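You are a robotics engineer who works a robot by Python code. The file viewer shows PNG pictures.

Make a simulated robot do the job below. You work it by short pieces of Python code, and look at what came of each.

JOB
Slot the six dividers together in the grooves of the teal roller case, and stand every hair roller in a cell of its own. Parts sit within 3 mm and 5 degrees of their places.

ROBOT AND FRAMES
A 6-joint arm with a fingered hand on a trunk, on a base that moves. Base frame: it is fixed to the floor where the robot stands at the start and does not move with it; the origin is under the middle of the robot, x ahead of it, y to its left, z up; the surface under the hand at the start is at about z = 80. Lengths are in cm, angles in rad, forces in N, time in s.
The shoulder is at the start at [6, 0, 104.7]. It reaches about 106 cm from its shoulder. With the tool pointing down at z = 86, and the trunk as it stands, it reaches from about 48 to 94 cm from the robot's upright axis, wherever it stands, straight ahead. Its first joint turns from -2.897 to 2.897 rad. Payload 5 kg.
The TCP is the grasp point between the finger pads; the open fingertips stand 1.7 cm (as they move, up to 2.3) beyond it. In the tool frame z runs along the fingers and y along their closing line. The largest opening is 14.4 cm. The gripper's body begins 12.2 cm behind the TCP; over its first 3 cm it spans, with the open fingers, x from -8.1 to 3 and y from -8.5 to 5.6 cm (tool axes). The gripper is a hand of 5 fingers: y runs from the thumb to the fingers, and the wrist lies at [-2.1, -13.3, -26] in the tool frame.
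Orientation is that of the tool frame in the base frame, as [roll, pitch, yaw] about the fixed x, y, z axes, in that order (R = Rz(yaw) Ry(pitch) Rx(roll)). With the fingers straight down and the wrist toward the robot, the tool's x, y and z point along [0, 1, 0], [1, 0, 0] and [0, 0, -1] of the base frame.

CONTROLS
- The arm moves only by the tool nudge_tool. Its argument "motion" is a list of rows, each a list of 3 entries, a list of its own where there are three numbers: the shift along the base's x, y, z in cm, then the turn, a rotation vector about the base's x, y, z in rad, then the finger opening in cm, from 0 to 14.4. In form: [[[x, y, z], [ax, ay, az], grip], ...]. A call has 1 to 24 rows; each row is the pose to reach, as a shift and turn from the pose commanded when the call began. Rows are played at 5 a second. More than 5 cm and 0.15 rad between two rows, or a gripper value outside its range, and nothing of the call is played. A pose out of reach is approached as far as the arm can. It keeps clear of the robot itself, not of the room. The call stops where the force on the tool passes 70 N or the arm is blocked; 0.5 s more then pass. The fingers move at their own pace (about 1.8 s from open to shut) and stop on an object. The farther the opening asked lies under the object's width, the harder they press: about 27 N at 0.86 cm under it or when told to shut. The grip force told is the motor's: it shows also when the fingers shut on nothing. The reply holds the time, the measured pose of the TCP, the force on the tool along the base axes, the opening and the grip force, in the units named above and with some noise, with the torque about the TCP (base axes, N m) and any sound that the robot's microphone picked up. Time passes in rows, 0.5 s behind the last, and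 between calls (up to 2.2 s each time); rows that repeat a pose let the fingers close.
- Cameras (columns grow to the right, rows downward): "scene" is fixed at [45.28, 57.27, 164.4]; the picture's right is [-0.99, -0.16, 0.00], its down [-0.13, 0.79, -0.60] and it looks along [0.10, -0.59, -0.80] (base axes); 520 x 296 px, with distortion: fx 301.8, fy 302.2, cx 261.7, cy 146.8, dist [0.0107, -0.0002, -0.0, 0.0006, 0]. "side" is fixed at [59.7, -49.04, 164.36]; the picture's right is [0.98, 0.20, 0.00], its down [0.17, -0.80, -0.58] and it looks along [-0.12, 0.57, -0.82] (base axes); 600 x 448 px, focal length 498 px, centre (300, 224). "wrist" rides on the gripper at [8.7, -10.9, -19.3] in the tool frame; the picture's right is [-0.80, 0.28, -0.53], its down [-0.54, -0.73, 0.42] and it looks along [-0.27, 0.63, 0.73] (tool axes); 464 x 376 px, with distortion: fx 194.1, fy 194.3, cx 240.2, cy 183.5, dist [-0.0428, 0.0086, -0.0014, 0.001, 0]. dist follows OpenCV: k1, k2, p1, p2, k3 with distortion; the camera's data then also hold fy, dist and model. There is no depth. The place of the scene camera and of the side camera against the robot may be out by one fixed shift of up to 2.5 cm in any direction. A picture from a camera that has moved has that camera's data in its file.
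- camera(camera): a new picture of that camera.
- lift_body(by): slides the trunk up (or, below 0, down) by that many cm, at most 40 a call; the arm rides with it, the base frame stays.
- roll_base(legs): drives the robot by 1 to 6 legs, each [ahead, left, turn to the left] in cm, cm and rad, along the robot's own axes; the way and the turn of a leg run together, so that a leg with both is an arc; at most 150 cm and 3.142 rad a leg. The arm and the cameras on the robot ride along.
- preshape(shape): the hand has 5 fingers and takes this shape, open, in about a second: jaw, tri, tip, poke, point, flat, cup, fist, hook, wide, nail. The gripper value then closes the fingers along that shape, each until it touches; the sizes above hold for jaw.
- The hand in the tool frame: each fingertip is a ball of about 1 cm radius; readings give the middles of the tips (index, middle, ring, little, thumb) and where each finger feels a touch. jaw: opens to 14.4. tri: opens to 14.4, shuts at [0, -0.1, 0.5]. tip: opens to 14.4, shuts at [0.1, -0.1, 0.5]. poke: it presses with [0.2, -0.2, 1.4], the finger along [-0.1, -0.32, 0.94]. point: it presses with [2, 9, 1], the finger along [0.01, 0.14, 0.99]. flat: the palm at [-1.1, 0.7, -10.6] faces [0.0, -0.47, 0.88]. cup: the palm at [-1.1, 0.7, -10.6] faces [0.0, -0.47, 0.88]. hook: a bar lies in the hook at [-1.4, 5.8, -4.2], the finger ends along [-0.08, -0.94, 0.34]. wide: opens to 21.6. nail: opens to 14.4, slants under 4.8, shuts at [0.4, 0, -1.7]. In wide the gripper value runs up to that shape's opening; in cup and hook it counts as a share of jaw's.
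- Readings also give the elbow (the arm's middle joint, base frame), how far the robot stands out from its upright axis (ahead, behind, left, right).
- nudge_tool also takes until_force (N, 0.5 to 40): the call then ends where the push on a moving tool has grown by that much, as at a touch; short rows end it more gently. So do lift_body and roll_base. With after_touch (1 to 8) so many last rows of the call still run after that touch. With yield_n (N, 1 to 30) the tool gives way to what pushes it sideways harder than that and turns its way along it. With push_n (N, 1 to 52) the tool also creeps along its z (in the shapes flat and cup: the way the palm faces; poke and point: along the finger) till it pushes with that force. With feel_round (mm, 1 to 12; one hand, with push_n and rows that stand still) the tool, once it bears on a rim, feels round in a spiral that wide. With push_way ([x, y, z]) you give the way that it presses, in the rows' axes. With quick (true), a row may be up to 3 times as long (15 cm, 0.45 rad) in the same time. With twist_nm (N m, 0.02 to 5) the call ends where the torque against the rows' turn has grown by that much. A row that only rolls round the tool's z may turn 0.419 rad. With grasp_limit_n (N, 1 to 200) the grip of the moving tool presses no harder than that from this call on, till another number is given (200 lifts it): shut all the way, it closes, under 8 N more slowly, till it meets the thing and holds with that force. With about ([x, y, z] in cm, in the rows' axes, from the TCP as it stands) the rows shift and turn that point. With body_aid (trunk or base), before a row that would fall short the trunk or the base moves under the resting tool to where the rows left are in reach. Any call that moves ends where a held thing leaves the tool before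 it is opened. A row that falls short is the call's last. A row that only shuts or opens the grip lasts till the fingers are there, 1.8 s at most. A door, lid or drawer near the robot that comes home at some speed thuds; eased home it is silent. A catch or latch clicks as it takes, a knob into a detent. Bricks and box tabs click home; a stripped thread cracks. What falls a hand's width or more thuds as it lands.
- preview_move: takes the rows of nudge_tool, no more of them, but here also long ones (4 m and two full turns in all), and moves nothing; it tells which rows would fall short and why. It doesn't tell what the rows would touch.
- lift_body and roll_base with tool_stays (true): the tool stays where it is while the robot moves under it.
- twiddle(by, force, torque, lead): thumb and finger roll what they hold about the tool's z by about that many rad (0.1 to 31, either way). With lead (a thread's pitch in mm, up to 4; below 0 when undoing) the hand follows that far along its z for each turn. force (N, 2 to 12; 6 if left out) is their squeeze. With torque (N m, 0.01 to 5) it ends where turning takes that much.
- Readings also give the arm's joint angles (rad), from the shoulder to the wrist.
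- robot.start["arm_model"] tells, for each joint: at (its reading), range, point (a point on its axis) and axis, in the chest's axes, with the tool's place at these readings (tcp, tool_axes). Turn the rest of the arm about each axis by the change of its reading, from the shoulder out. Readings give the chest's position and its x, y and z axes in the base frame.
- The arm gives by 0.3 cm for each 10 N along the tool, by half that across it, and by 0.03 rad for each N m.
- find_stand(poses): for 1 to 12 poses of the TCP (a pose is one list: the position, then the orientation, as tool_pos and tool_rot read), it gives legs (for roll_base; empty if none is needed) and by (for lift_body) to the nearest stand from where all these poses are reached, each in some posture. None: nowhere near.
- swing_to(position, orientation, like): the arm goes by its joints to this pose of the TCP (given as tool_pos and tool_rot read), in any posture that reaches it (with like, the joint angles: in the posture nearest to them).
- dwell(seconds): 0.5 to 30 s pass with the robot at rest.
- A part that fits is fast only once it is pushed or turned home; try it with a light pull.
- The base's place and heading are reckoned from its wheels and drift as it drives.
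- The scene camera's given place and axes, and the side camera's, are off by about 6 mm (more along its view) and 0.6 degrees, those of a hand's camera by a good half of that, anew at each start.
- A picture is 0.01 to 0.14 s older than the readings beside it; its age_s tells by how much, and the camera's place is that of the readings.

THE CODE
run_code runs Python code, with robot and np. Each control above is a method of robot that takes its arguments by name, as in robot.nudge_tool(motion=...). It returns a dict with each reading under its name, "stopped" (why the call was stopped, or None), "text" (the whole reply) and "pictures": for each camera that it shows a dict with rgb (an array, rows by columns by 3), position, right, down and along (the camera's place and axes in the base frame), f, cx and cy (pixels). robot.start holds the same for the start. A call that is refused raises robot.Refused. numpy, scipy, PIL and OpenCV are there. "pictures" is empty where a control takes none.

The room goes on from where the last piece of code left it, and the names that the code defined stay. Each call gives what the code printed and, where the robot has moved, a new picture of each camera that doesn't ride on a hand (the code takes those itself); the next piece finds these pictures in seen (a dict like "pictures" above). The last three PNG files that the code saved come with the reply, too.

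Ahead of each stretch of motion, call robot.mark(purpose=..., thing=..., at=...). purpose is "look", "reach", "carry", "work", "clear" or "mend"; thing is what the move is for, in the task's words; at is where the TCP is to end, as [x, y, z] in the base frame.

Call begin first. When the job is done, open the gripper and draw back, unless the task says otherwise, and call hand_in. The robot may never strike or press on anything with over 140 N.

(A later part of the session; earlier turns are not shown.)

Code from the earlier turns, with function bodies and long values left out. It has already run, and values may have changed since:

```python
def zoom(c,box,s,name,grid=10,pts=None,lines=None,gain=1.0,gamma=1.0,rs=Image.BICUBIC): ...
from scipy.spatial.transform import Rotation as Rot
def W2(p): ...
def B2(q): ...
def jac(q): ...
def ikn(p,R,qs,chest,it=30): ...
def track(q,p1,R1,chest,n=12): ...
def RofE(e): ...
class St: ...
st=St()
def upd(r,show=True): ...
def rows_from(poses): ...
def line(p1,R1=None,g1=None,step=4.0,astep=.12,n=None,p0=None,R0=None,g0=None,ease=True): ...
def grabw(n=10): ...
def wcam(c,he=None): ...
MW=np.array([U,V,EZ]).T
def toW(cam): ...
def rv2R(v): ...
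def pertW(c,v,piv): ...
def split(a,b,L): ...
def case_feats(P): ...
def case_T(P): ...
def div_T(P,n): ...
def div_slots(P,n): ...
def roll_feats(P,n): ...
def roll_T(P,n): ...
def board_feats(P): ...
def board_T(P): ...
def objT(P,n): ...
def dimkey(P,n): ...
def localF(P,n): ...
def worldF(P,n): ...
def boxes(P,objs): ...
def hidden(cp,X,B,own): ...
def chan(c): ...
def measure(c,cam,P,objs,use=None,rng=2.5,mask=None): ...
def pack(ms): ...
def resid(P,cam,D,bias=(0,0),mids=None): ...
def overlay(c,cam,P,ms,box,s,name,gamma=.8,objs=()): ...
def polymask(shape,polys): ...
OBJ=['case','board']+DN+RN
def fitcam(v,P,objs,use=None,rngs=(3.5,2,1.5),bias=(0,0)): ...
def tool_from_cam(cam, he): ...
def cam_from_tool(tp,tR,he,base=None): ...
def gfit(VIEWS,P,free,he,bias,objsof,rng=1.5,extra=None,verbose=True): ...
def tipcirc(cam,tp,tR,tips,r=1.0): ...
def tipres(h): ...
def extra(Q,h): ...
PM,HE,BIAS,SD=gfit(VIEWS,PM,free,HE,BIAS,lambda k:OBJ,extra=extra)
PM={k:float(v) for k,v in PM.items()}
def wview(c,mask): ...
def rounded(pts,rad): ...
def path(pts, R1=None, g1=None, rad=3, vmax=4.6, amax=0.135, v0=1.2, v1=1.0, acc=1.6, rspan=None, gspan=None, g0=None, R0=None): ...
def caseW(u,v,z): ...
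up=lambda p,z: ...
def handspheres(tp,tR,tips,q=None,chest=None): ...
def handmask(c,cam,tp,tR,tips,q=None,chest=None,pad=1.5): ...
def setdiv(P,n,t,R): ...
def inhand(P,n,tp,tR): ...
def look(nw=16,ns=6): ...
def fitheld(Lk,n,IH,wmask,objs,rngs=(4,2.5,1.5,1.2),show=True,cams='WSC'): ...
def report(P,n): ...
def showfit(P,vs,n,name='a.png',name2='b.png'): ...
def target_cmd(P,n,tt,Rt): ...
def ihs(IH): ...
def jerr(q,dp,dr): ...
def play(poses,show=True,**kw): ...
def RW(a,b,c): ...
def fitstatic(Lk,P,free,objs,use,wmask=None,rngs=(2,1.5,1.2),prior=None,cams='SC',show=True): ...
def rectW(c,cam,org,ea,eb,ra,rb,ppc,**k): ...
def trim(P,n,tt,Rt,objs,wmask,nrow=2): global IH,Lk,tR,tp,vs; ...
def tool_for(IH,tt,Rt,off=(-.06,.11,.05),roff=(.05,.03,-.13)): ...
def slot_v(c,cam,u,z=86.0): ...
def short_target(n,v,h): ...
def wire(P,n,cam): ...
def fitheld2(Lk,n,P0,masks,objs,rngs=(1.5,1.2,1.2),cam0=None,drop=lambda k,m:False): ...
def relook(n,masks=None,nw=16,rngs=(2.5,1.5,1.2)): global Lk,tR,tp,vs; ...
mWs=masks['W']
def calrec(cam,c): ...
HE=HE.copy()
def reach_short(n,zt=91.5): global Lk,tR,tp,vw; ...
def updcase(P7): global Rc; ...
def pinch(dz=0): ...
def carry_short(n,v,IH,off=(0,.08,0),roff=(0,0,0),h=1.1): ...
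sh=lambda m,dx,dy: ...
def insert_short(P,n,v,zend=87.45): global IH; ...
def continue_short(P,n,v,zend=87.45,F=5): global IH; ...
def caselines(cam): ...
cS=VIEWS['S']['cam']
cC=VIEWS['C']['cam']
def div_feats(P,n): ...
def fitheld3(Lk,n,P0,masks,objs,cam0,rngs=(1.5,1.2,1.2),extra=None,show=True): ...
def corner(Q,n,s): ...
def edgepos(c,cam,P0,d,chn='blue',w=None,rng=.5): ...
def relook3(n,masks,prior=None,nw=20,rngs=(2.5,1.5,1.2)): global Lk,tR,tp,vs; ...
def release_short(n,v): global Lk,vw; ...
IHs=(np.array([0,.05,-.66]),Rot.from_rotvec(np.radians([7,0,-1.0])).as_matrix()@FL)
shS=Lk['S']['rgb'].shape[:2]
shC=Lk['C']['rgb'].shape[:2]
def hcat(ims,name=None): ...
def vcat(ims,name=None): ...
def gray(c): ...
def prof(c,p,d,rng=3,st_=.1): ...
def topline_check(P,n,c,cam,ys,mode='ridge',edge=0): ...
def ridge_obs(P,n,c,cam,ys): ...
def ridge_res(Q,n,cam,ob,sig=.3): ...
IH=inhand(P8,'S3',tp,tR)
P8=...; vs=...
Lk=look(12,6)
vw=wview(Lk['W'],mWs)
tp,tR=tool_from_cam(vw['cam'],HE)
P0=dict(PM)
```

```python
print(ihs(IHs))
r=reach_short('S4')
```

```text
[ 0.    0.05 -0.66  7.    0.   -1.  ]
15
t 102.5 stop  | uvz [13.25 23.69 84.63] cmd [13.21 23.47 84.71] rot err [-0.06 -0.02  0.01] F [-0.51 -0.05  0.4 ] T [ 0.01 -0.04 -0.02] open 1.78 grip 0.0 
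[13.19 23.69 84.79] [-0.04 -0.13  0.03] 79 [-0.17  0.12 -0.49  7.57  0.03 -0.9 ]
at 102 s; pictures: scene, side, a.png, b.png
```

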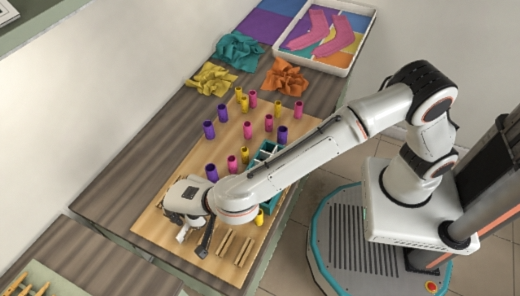

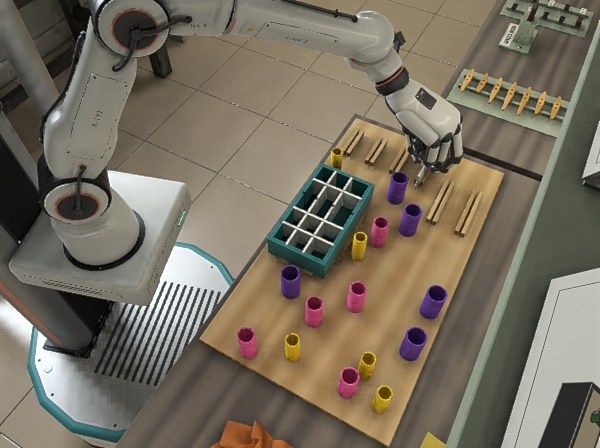

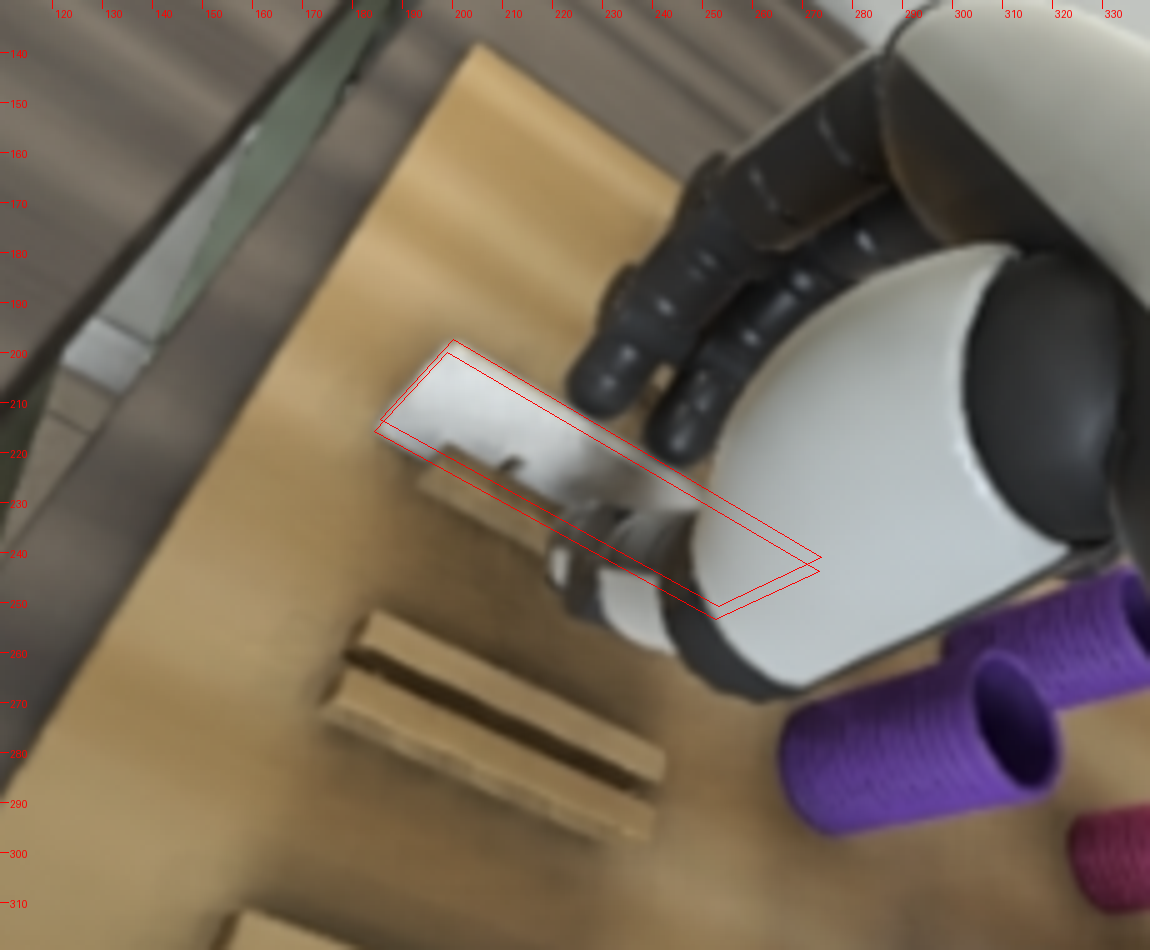

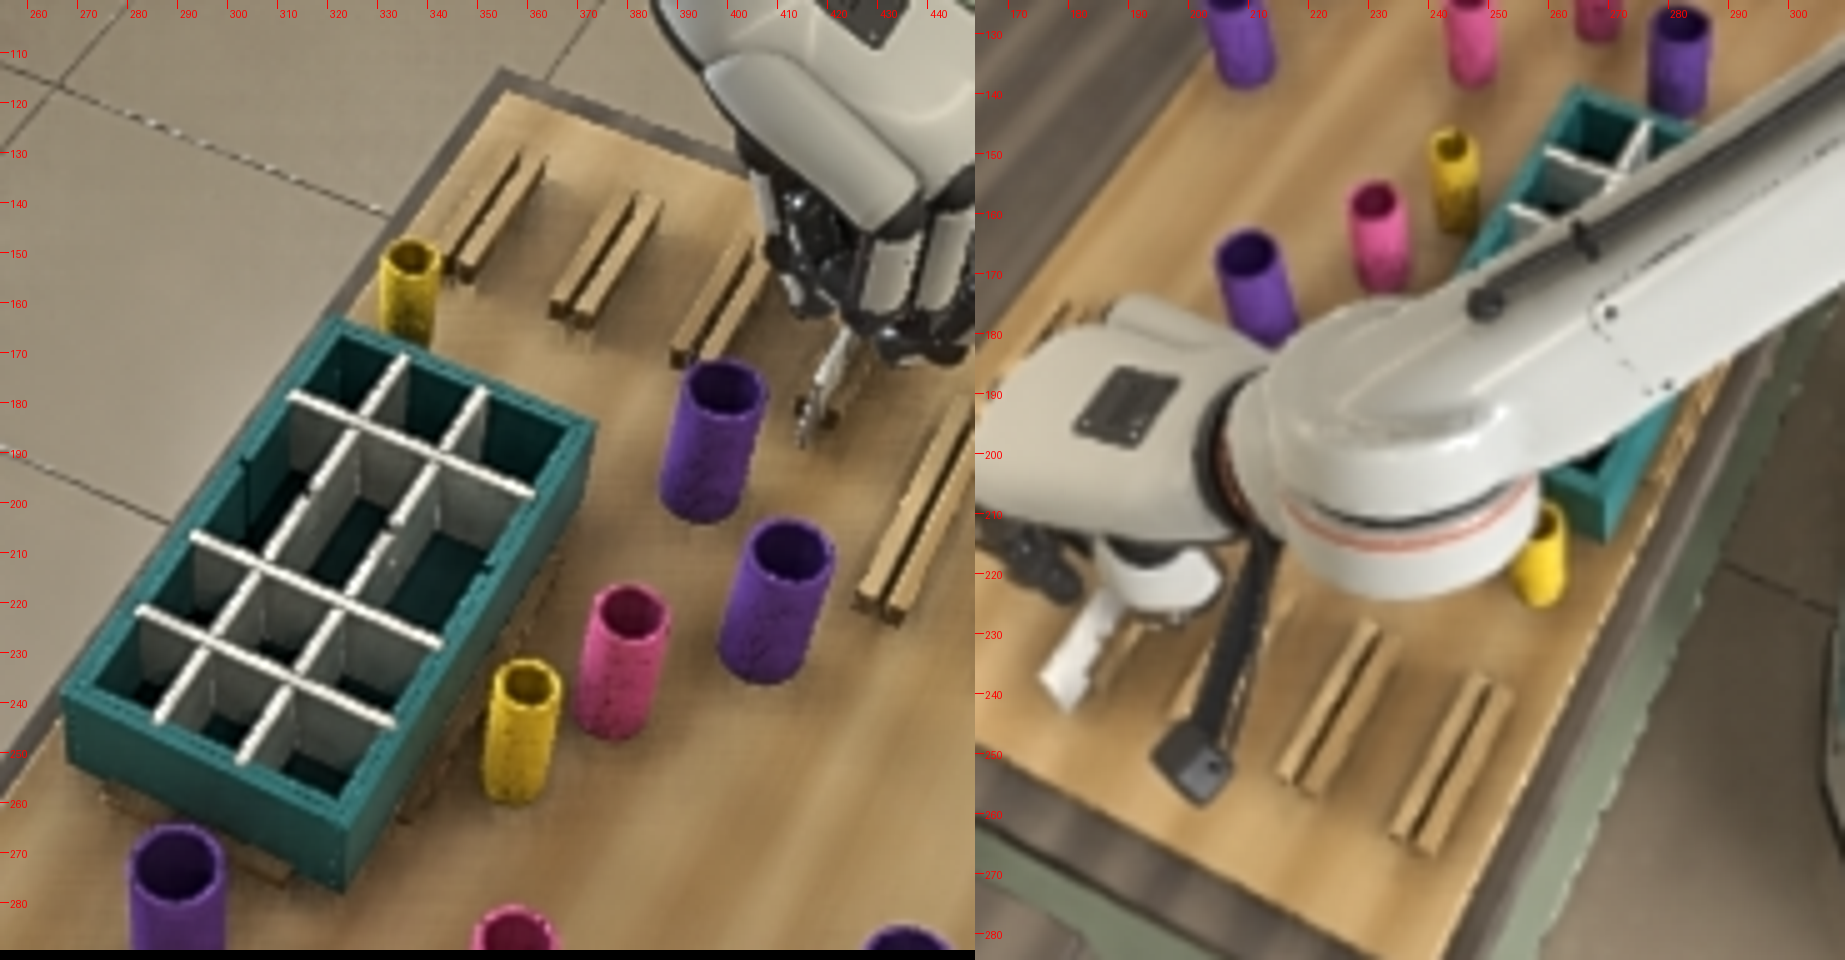

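```python
r=pinch(0)
Lk=look(20,8); vw=wview(Lk['W'],mWs); fitcam(vw,PM,OBJ,use=[o for o in OBJ if o!='S4'],bias=BIAS[2]); tp,tR=tool_from_cam(vw['cam'],HE)
print(tp,ihs(inhand(PM,'S4',tp,tR)))
zoom(Lk['W'],(170,180,280,270),11,'a.png',gamma=.8,lines=wire(PM,'S4',vw['cam']))
Lk4=Lk
```

```text
t 103.6 stop  | uvz [13.23 23.69 84.59] cmd [13.21 23.47 84.71] rot err [-0.12  0.04 -0.16] F [-0.83 -0.36 -0.5 ] T [0.02 0.03 0.  ] open 0.0 grip 27.2 
[[1.32, 0.83, 0.6], [-1.35, 0.95, 0.52], [-3.54, -0.96, -8.04], [-5.21, -1.11, -9.03], [0.04, -1.14, 0.37]] [[1.19, 0.15, 0.49], [-1.25, 0.24, 0.56], None, None, [0.03, -0.3, 0.51]]
[13.34 23.68 84.7 ] [-0.16 -0.02 -0.6   7.63  0.15 -1.06]
at 104 s; pictures: scene, side, a.png
```

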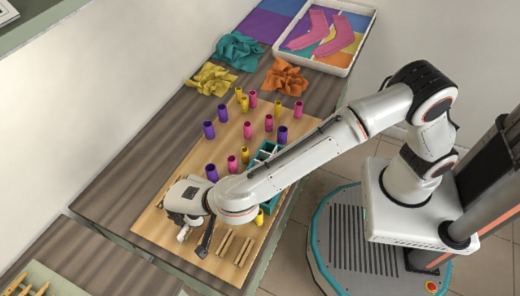

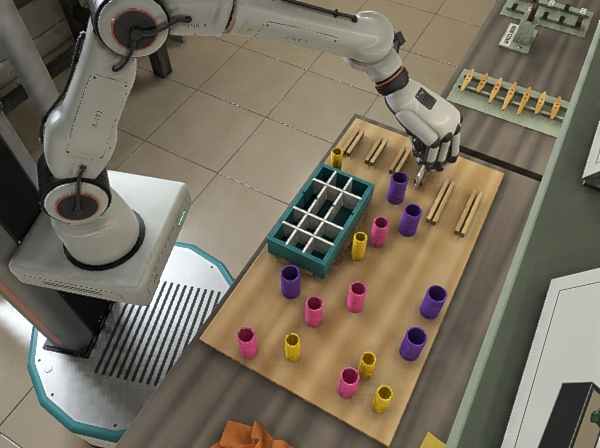

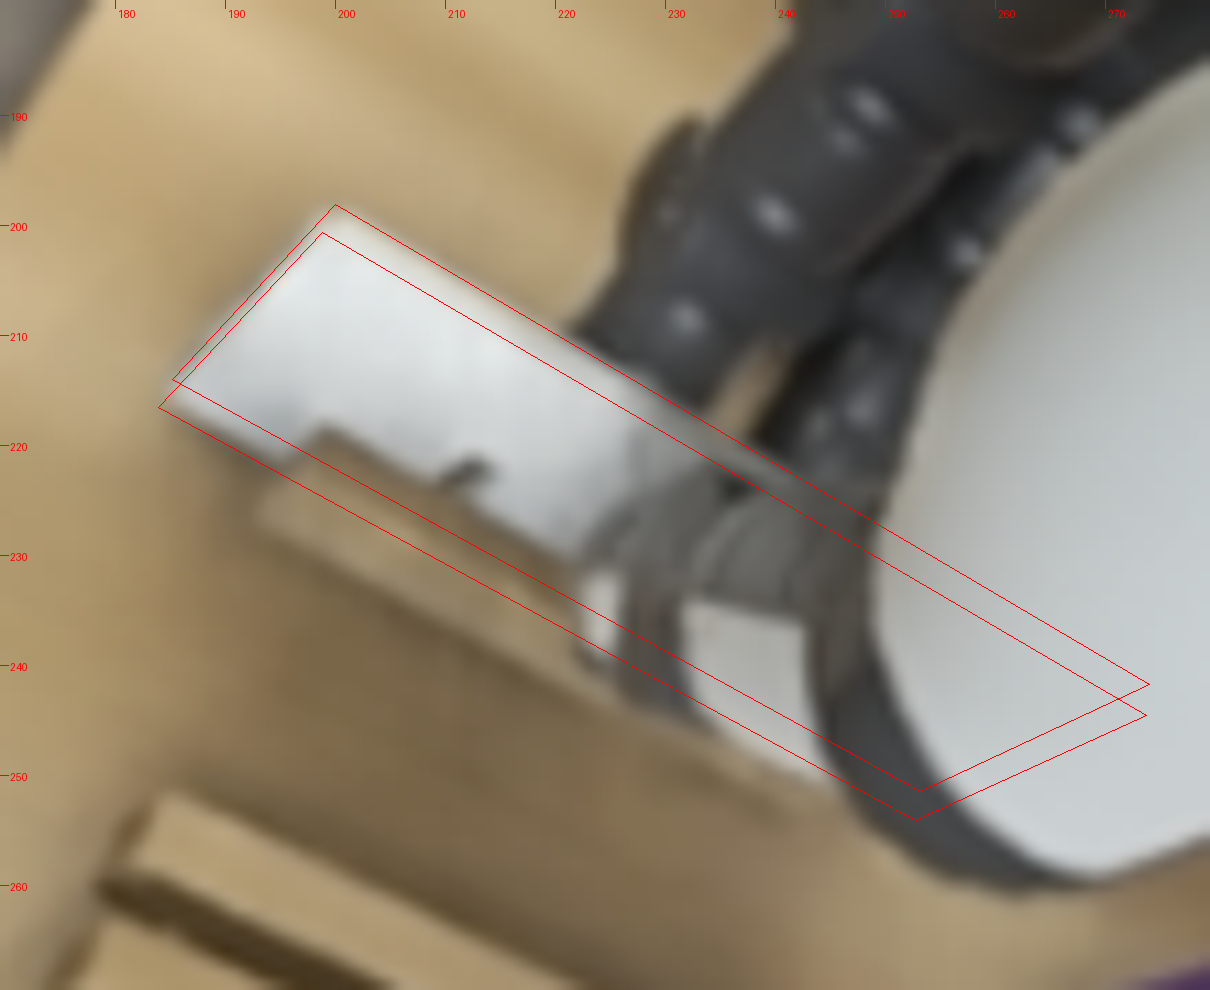

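```python
Pc,_=fitstatic(Lk4,PM,['cu','cv','cyaw'],OBJ,['case'] if 'case' in OBJ else [OBJ[0]],cams='S'); print(PM['cu'],PM['cv'],PM['cyaw'],OBJ[:3])
def mkIH(x):
    # inverse of ihs
    from scipy.optimize import least_squares as ls
    s=ls(lambda y:ihs((y[:3],rv2R(y[3:])@IHs[1]))-np.array(x),np.r_[IHs[0],0,0,0]); return (s.x[:3],rv2R(s.x[3:])@IHs[1])
IH=mkIH([-.16,.08,-.62,7,.1,-.3]); print(ihs(IH))
r=carry_short('S4',2.05,IH,off=(.05,.08,0),h=.9)
P7=relook3('S4',None,prior=[.1,.1,.1,1,.5,1.5])
```

```text
{'cu': (0.1614, 0.006), 'cv': (0.0416, 0.009), 'cyaw': (-0.0041, 0.001)}
0.1662170016496683 0.036180036574610906 -0.004116325481605581 ['case', 'board', 'L1']
[-0.16  0.08 -0.62  7.    0.1  -0.3 ]
18
t 107.7 stop  | uvz [ 0.05  2.08 90.49] cmd [-0.03  2.   90.64] rot err [-0.03 -0.09 -0.21] F [-0.51 -0.37  0.2 ] T [ 0.02 -0.    0.01] open 0.0 grip 27.2 
[[1.26, 0.66, 0.61], [-1.35, 0.95, 0.52], [-3.65, -0.63, -9.31], [-5.26, -0.82, -10.01], [-0.17, -1.05, 0.39]] [[1.24, 0.04, 0.44], [-1.45, 0.16, 0.43], None, None, [0.01, -0.33, 0.47]] [0.42, 0.35, 0.08]
cost 118.4 tool [-0.13  2.06 90.59] n {'W': 13, 'S': 8, 'C': 16}
   bot+ [-5.644, 1.785, 86.55]
   bot- [5.402, 2.506, 86.667]
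   top+ [-5.684, 1.693, 90.927]
   top- [5.362, 2.413, 91.044]
   lean (about u,v) deg [ 1.21 -0.53] yaw rel 93.74
   sd [0.01 0.02 0.02] [0.21 0.28 0.22] IH [-0.15  0.09 -0.39  6.04  0.09 -4.19]
at 108 s; pictures: scene, side, a.png, b.png
```

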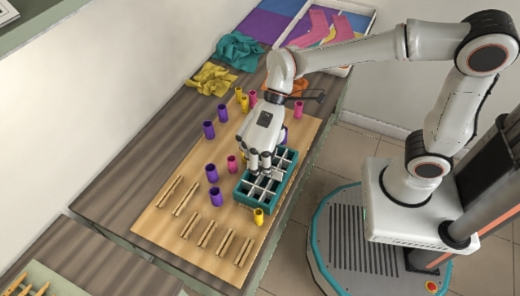

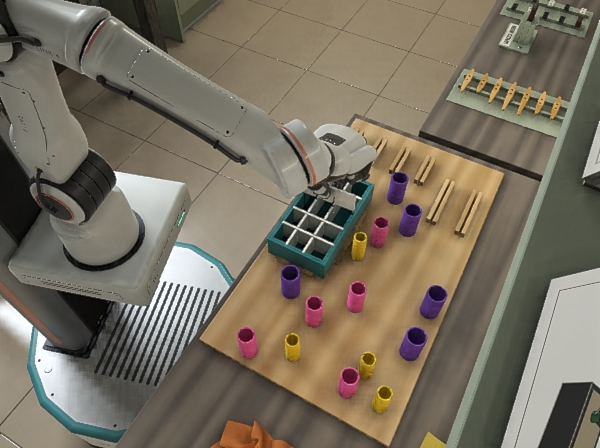

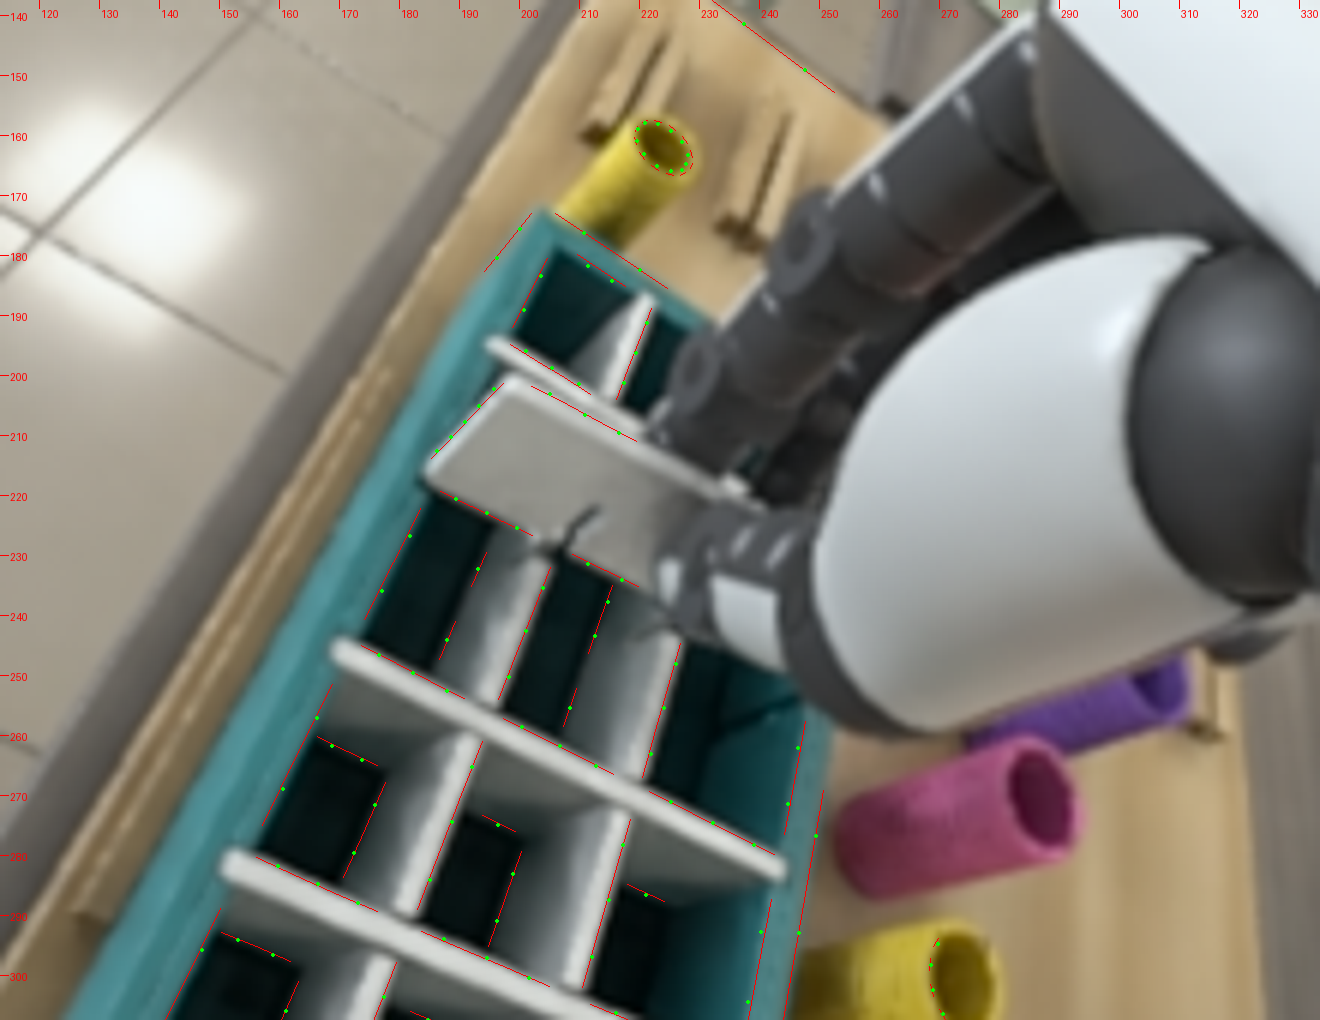

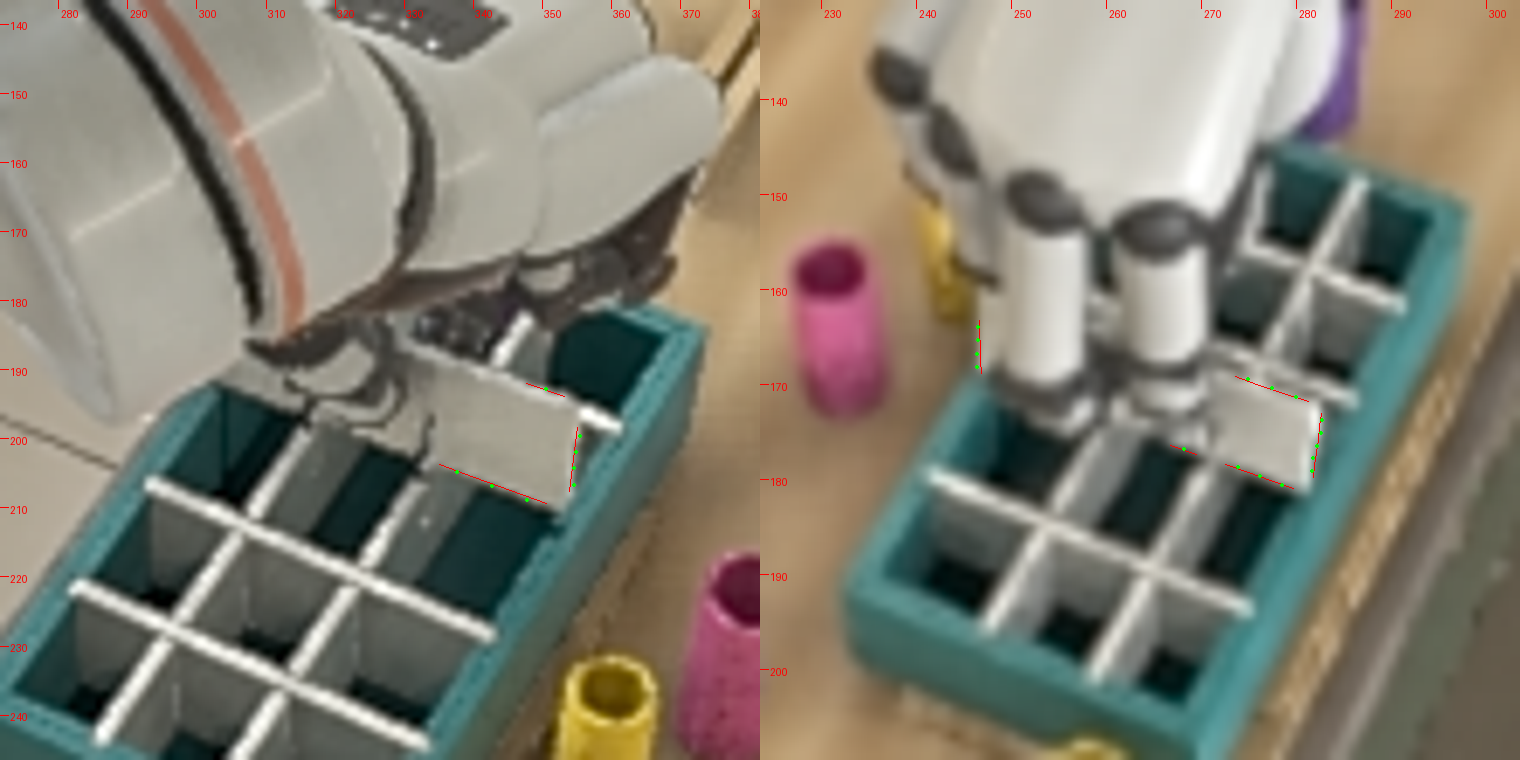

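```python
mk4={'S':polymask(shS,[[(250,100),(390,100),(380,175),(352,181),(345,187),(331,186),(331,196),(326,200),(316,195.5),(311,190),(304,186),(300,190),(286,200),(250,200)]]),
     'C':polymask(shC,[[(230,100),(290,100),(277,150),(272,163),(271,174),(264,174),(260,175),(255,177),(249,174),(248.5,160),(240,158)]])}
IH=mkIH([-.16,.08,-.55,6.5,.1,-4]); i0=ihs(IH)
P8,vs,tp,tR=fitheld3(Lk,'S4',P7,dict(mk4,W=mWs),OBJ,vs['W']['cam'],rngs=(1.5,1.2,1.2),extra=lambda Q,T:(ihs(inhand(Q,'S4',*T))-i0)/np.array([.1,.1,.15,1,.6,2]))
showfit(P8,vs,'S4',name2='c.png')
vcat([hcat([zoom(Lk['S'],(295,172,365,220),11,None),zoom(Lk['S'],(295,172,365,220),11,None,lines=wire(P8,'S4',cS))]),
hcat([zoom(Lk['C'],(240,152,290,188),15,None,gamma=1.5),zoom(Lk['C'],(240,152,290,188),15,None,gamma=1.5,lines=wire(P8,'S4',cC))])],'b.png')
hcat([zoom(Lk['W'],(175,185,255,262),9,None,gamma=.8),zoom(Lk['W'],(175,185,255,262),9,None,gamma=.8,lines=wire(P8,'S4',vs['W']['cam']))],'a.png')
```

```text
cost 119.9 tool [-0.14  2.06 90.6 ] n {'W': 13, 'S': 14, 'C': 18}
   bot+ [-5.65, 1.788, 86.576]
   bot- [5.395, 2.517, 86.661]
   top+ [-5.678, 1.695, 90.953]
   top- [5.368, 2.424, 91.039]
   lean (about u,v) deg [ 1.21 -0.37] yaw rel 93.78
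   sd [0.01 0.02 0.02] [0.19 0.27 0.21] IH [-0.16  0.09 -0.39  5.99  0.22 -4.24]
at 108 s; pictures: c.png, b.png, a.png
```

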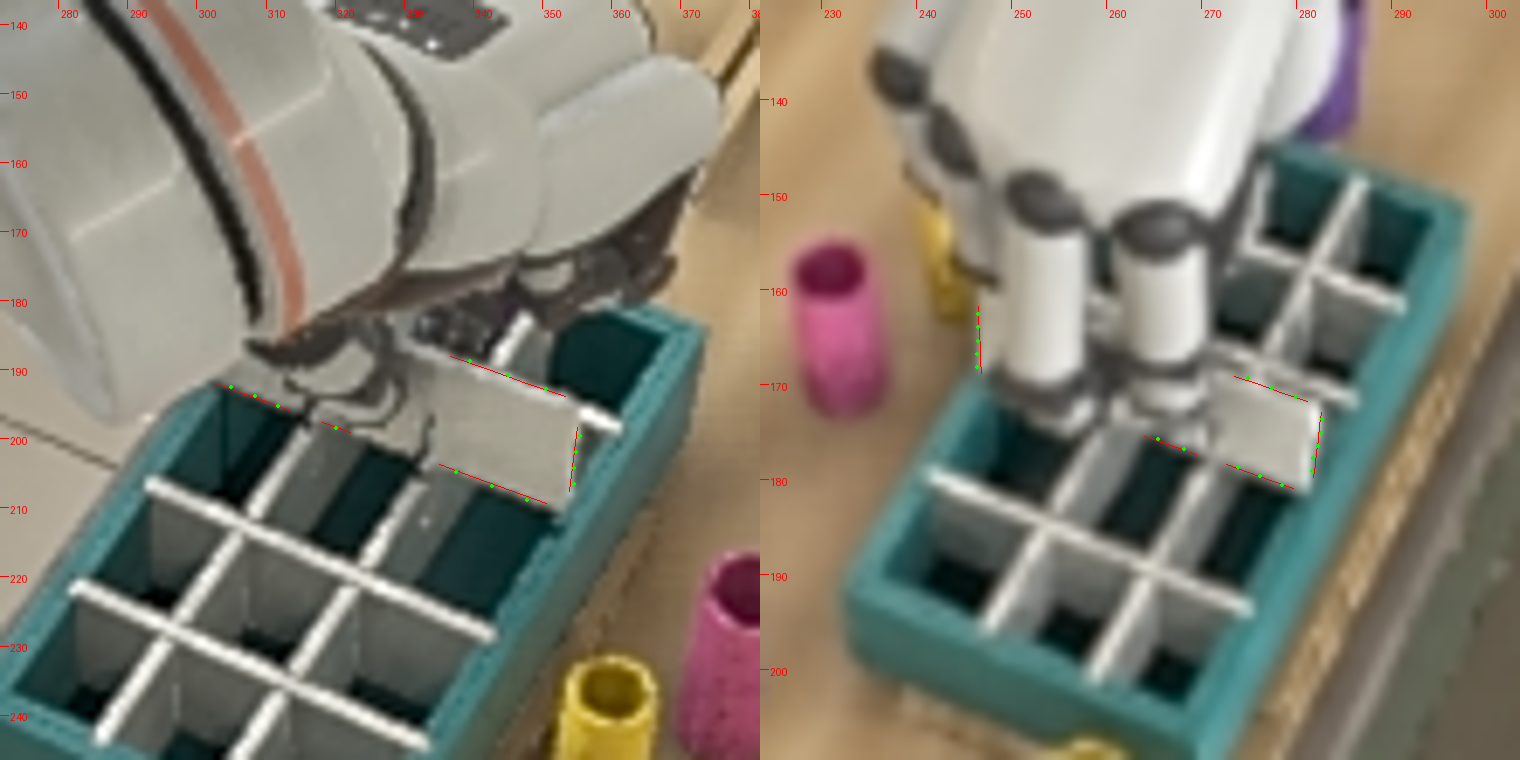

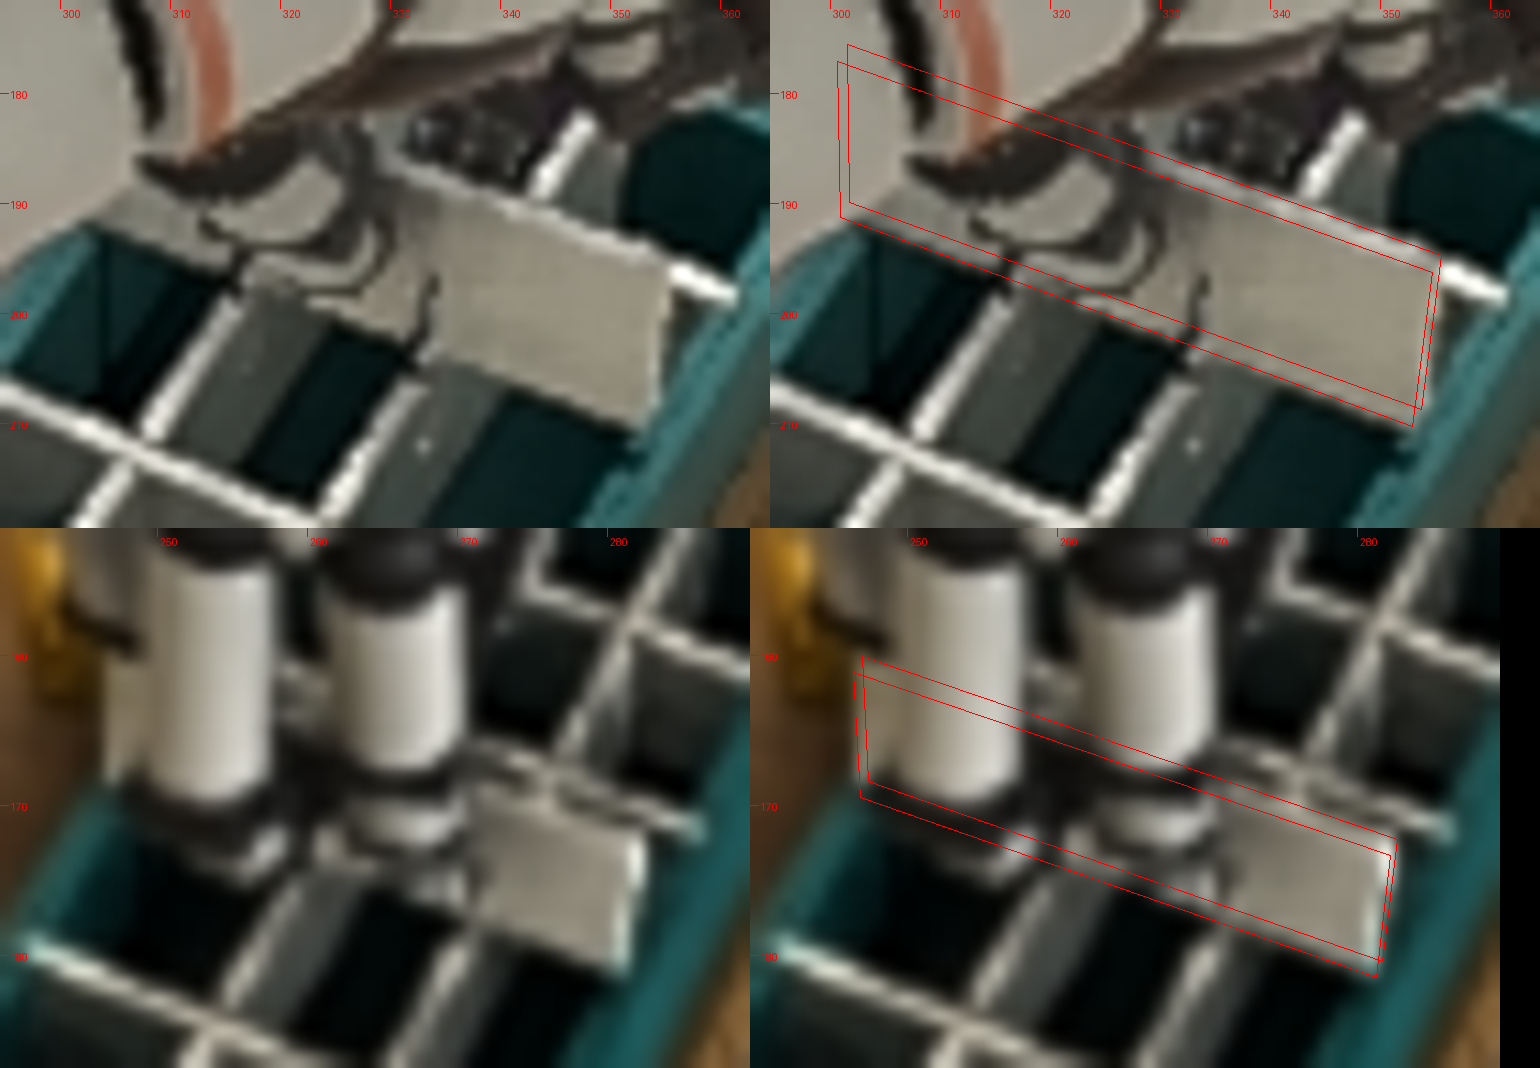

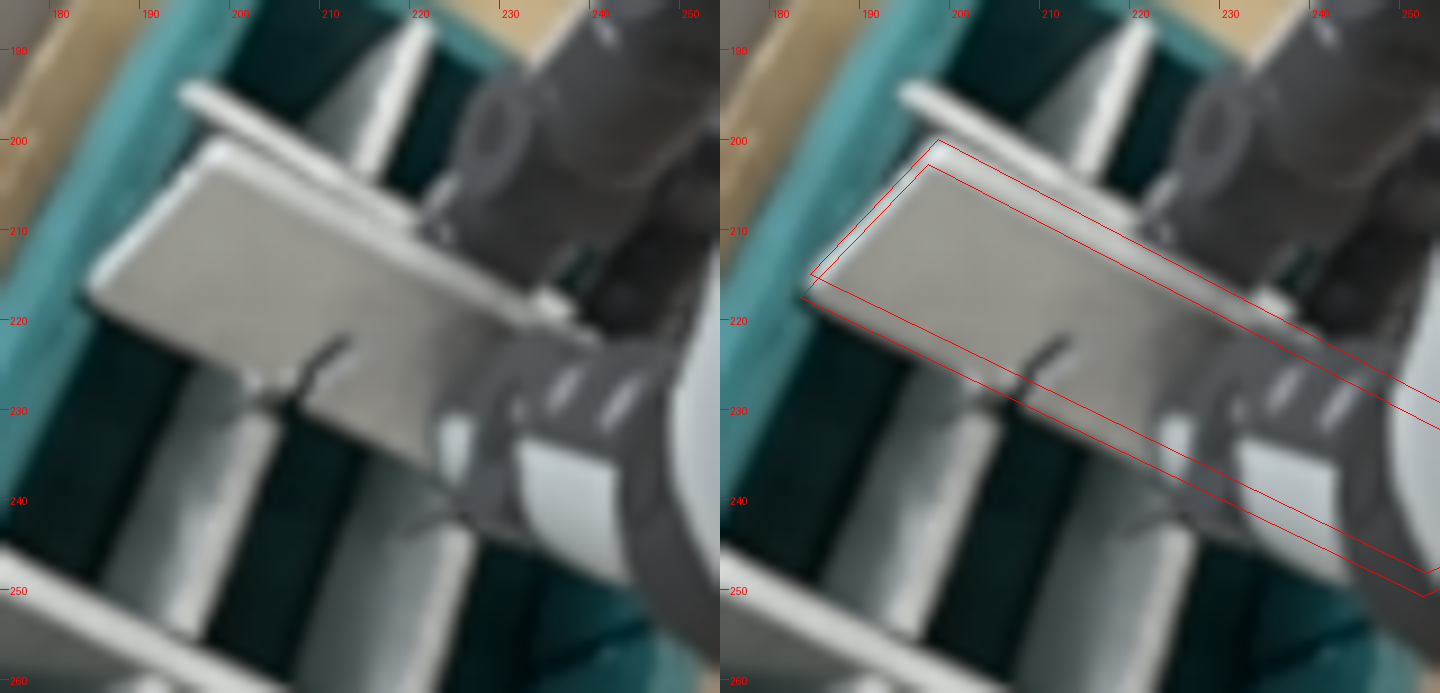

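```python
IH=inhand(P8,'S4',tp,tR)
p1,R1=target_cmd(P8,'S4',*short_target('S4',2.05,.27)); print(W2(p1)-W2(st.cp),np.degrees(MW.T@Rot.from_matrix(R1@st.cR.T).as_rotvec()))
robot.mark(purpose='carry',thing='short divider',at=(p1-[0,0,2.6]).round(1).tolist())
r=play(line(p1,R1,0,n=2,ease=False)); r=upd(robot.dwell(seconds=.5),False); print(r['mean force'])
mk4b={'S':sh(mk4['S'],1,2),'C':sh(mk4['C'],0,0)}
P7=relook3('S4',mk4b,prior=[.1,.1,.1,1,.5,1])
```

```text
[ 0.15 -0.01 -0.36] [-1.2   0.41 -3.78]
t 109.1 stop  | uvz [ 0.    2.07 90.21] cmd [ 0.11  1.99 90.28] rot err [-0.24  0.14 -0.04] F [ 0.02 -0.41 -0.2 ] T [ 0.   -0.01 -0.02] open 0.0 grip 27.4 
[-0.08, -0.43, -0.09]
cost 123.0 tool [ 0.1   2.06 90.25] n {'W': 13, 'S': 17, 'C': 18}
   bot+ [-5.517, 1.92, 86.404]
   bot- [5.551, 2.095, 86.283]
   top+ [-5.469, 1.95, 90.782]
   top- [5.599, 2.125, 90.661]
   lean (about u,v) deg [-0.39  0.62] yaw rel 90.91
   sd [0.01 0.02 0.02] [0.2  0.24 0.18] IH [-0.14  0.07 -0.47  6.44  0.94 -4.96]
at 110 s; pictures: scene, side, a.png, b.png
```

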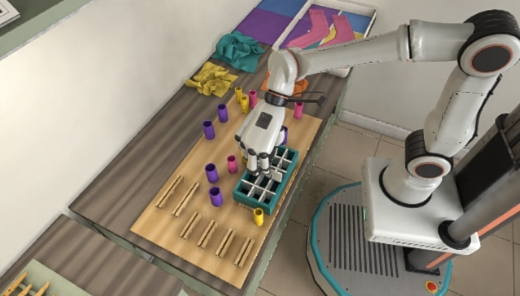

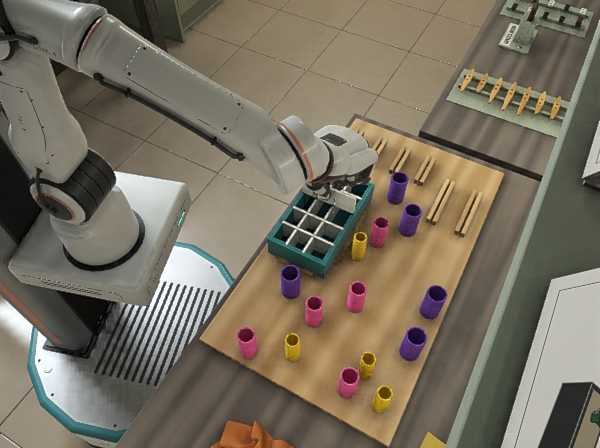

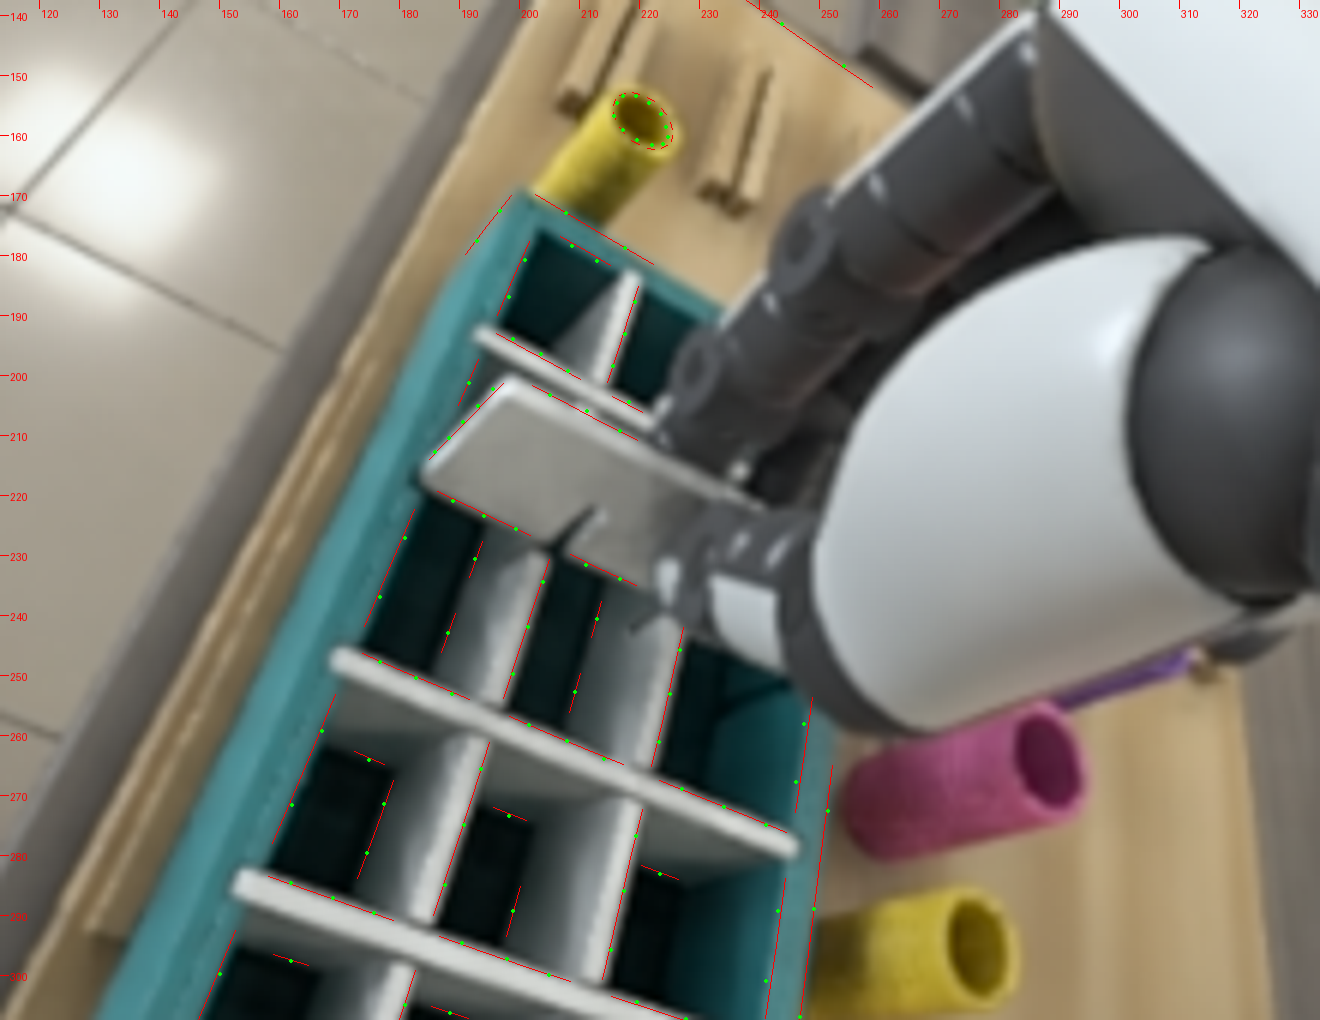

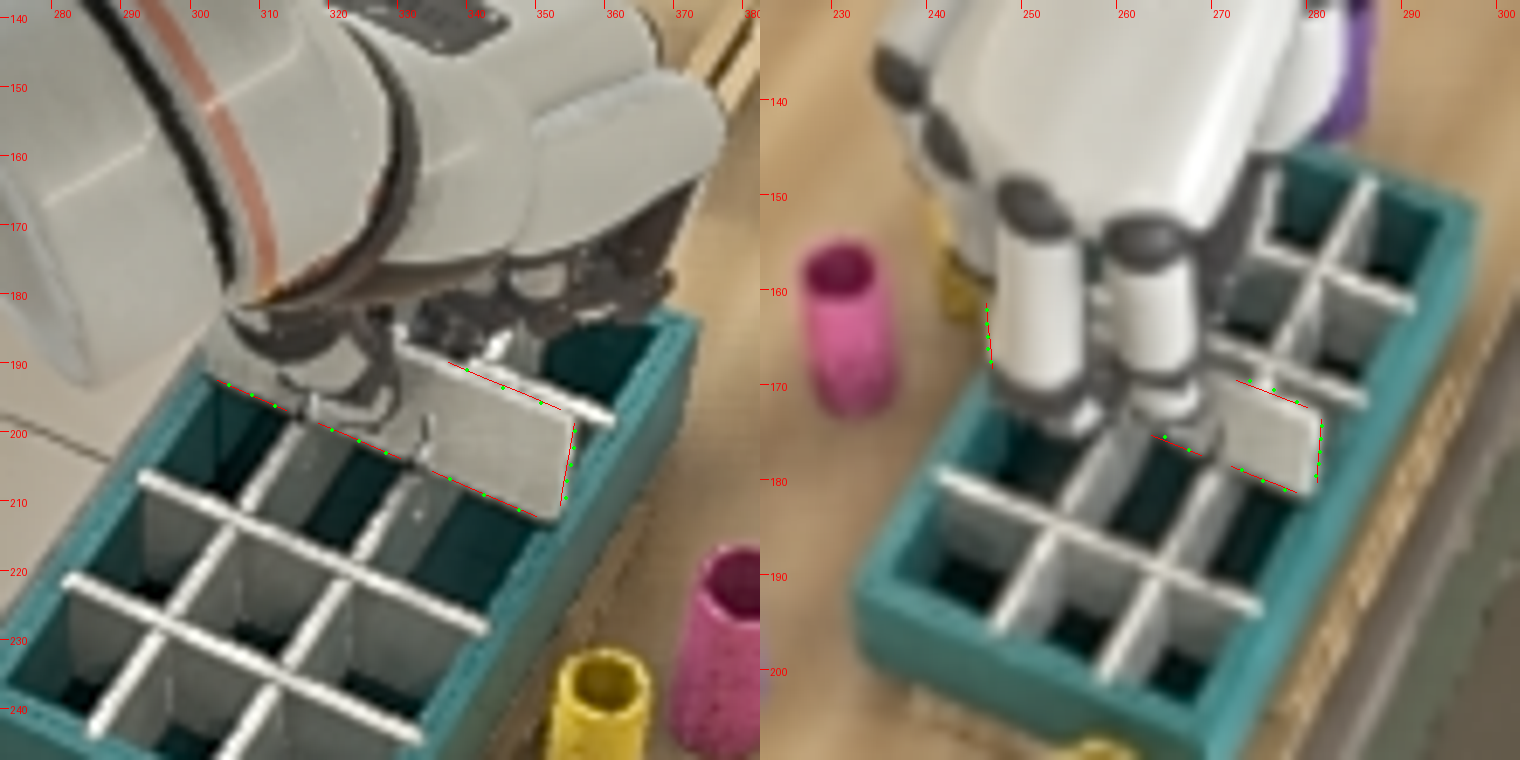

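```python
mk4c={'S':mk4b['S']|polymask(shS,[[(328,183),(358,193),(357,198),(328,191)]]),'C':mk4b['C']}
i0=ihs(IH)
P8,vs,tp,tR=fitheld3(Lk,'S4',P7,dict(mk4c,W=mWs),OBJ,vs['W']['cam'],rngs=(1.2,1.2),extra=lambda Q,T:(ihs(inhand(Q,'S4',*T))-i0)/np.array([.1,.1,.1,1,.5,1]))
P0=dict(PM); setdiv(P0,'S4',tp+tR@IH[0],tR@IH[1]); report(P0,'S4')
vcat([hcat([zoom(Lk['S'],(295,174,365,222),11,None),zoom(Lk['S'],(295,174,365,222),11,None,lines=wire(P8,'S4',cS))]),
hcat([zoom(Lk['C'],(240,152,290,188),15,None,gamma=1.5),zoom(Lk['C'],(240,152,290,188),15,None,gamma=1.5,lines=wire(P8,'S4',cC))])],'b.png')
hcat([zoom(Lk['W'],(175,185,255,262),9,None,gamma=.8),zoom(Lk['W'],(175,185,255,262),9,None,gamma=.8,lines=wire(P8,'S4',vs['W']['cam']))],'a.png')
```

```text
cost 113.3 tool [ 0.1   2.06 90.25] n {'W': 13, 'S': 13, 'C': 18}
   bot+ [-5.511, 1.908, 86.388]
   bot- [5.557, 2.102, 86.336]
   top+ [-5.492, 1.97, 90.766]
   top- [5.576, 2.164, 90.714]
   lean (about u,v) deg [-0.81  0.26] yaw rel 91.01
   sd [0.01 0.02 0.02] [0.22 0.26 0.19] IH [-0.11  0.1  -0.48  6.83  0.58 -5.09]
   bot+ [-5.443, 2.05, 86.266]
   bot- [5.627, 2.077, 86.281]
   top+ [-5.449, 2.048, 90.644]
   top- [5.621, 2.075, 90.66]
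   lean (about u,v) deg [ 0.02 -0.08] yaw rel 90.14
at 110 s; pictures: b.png, a.png
```

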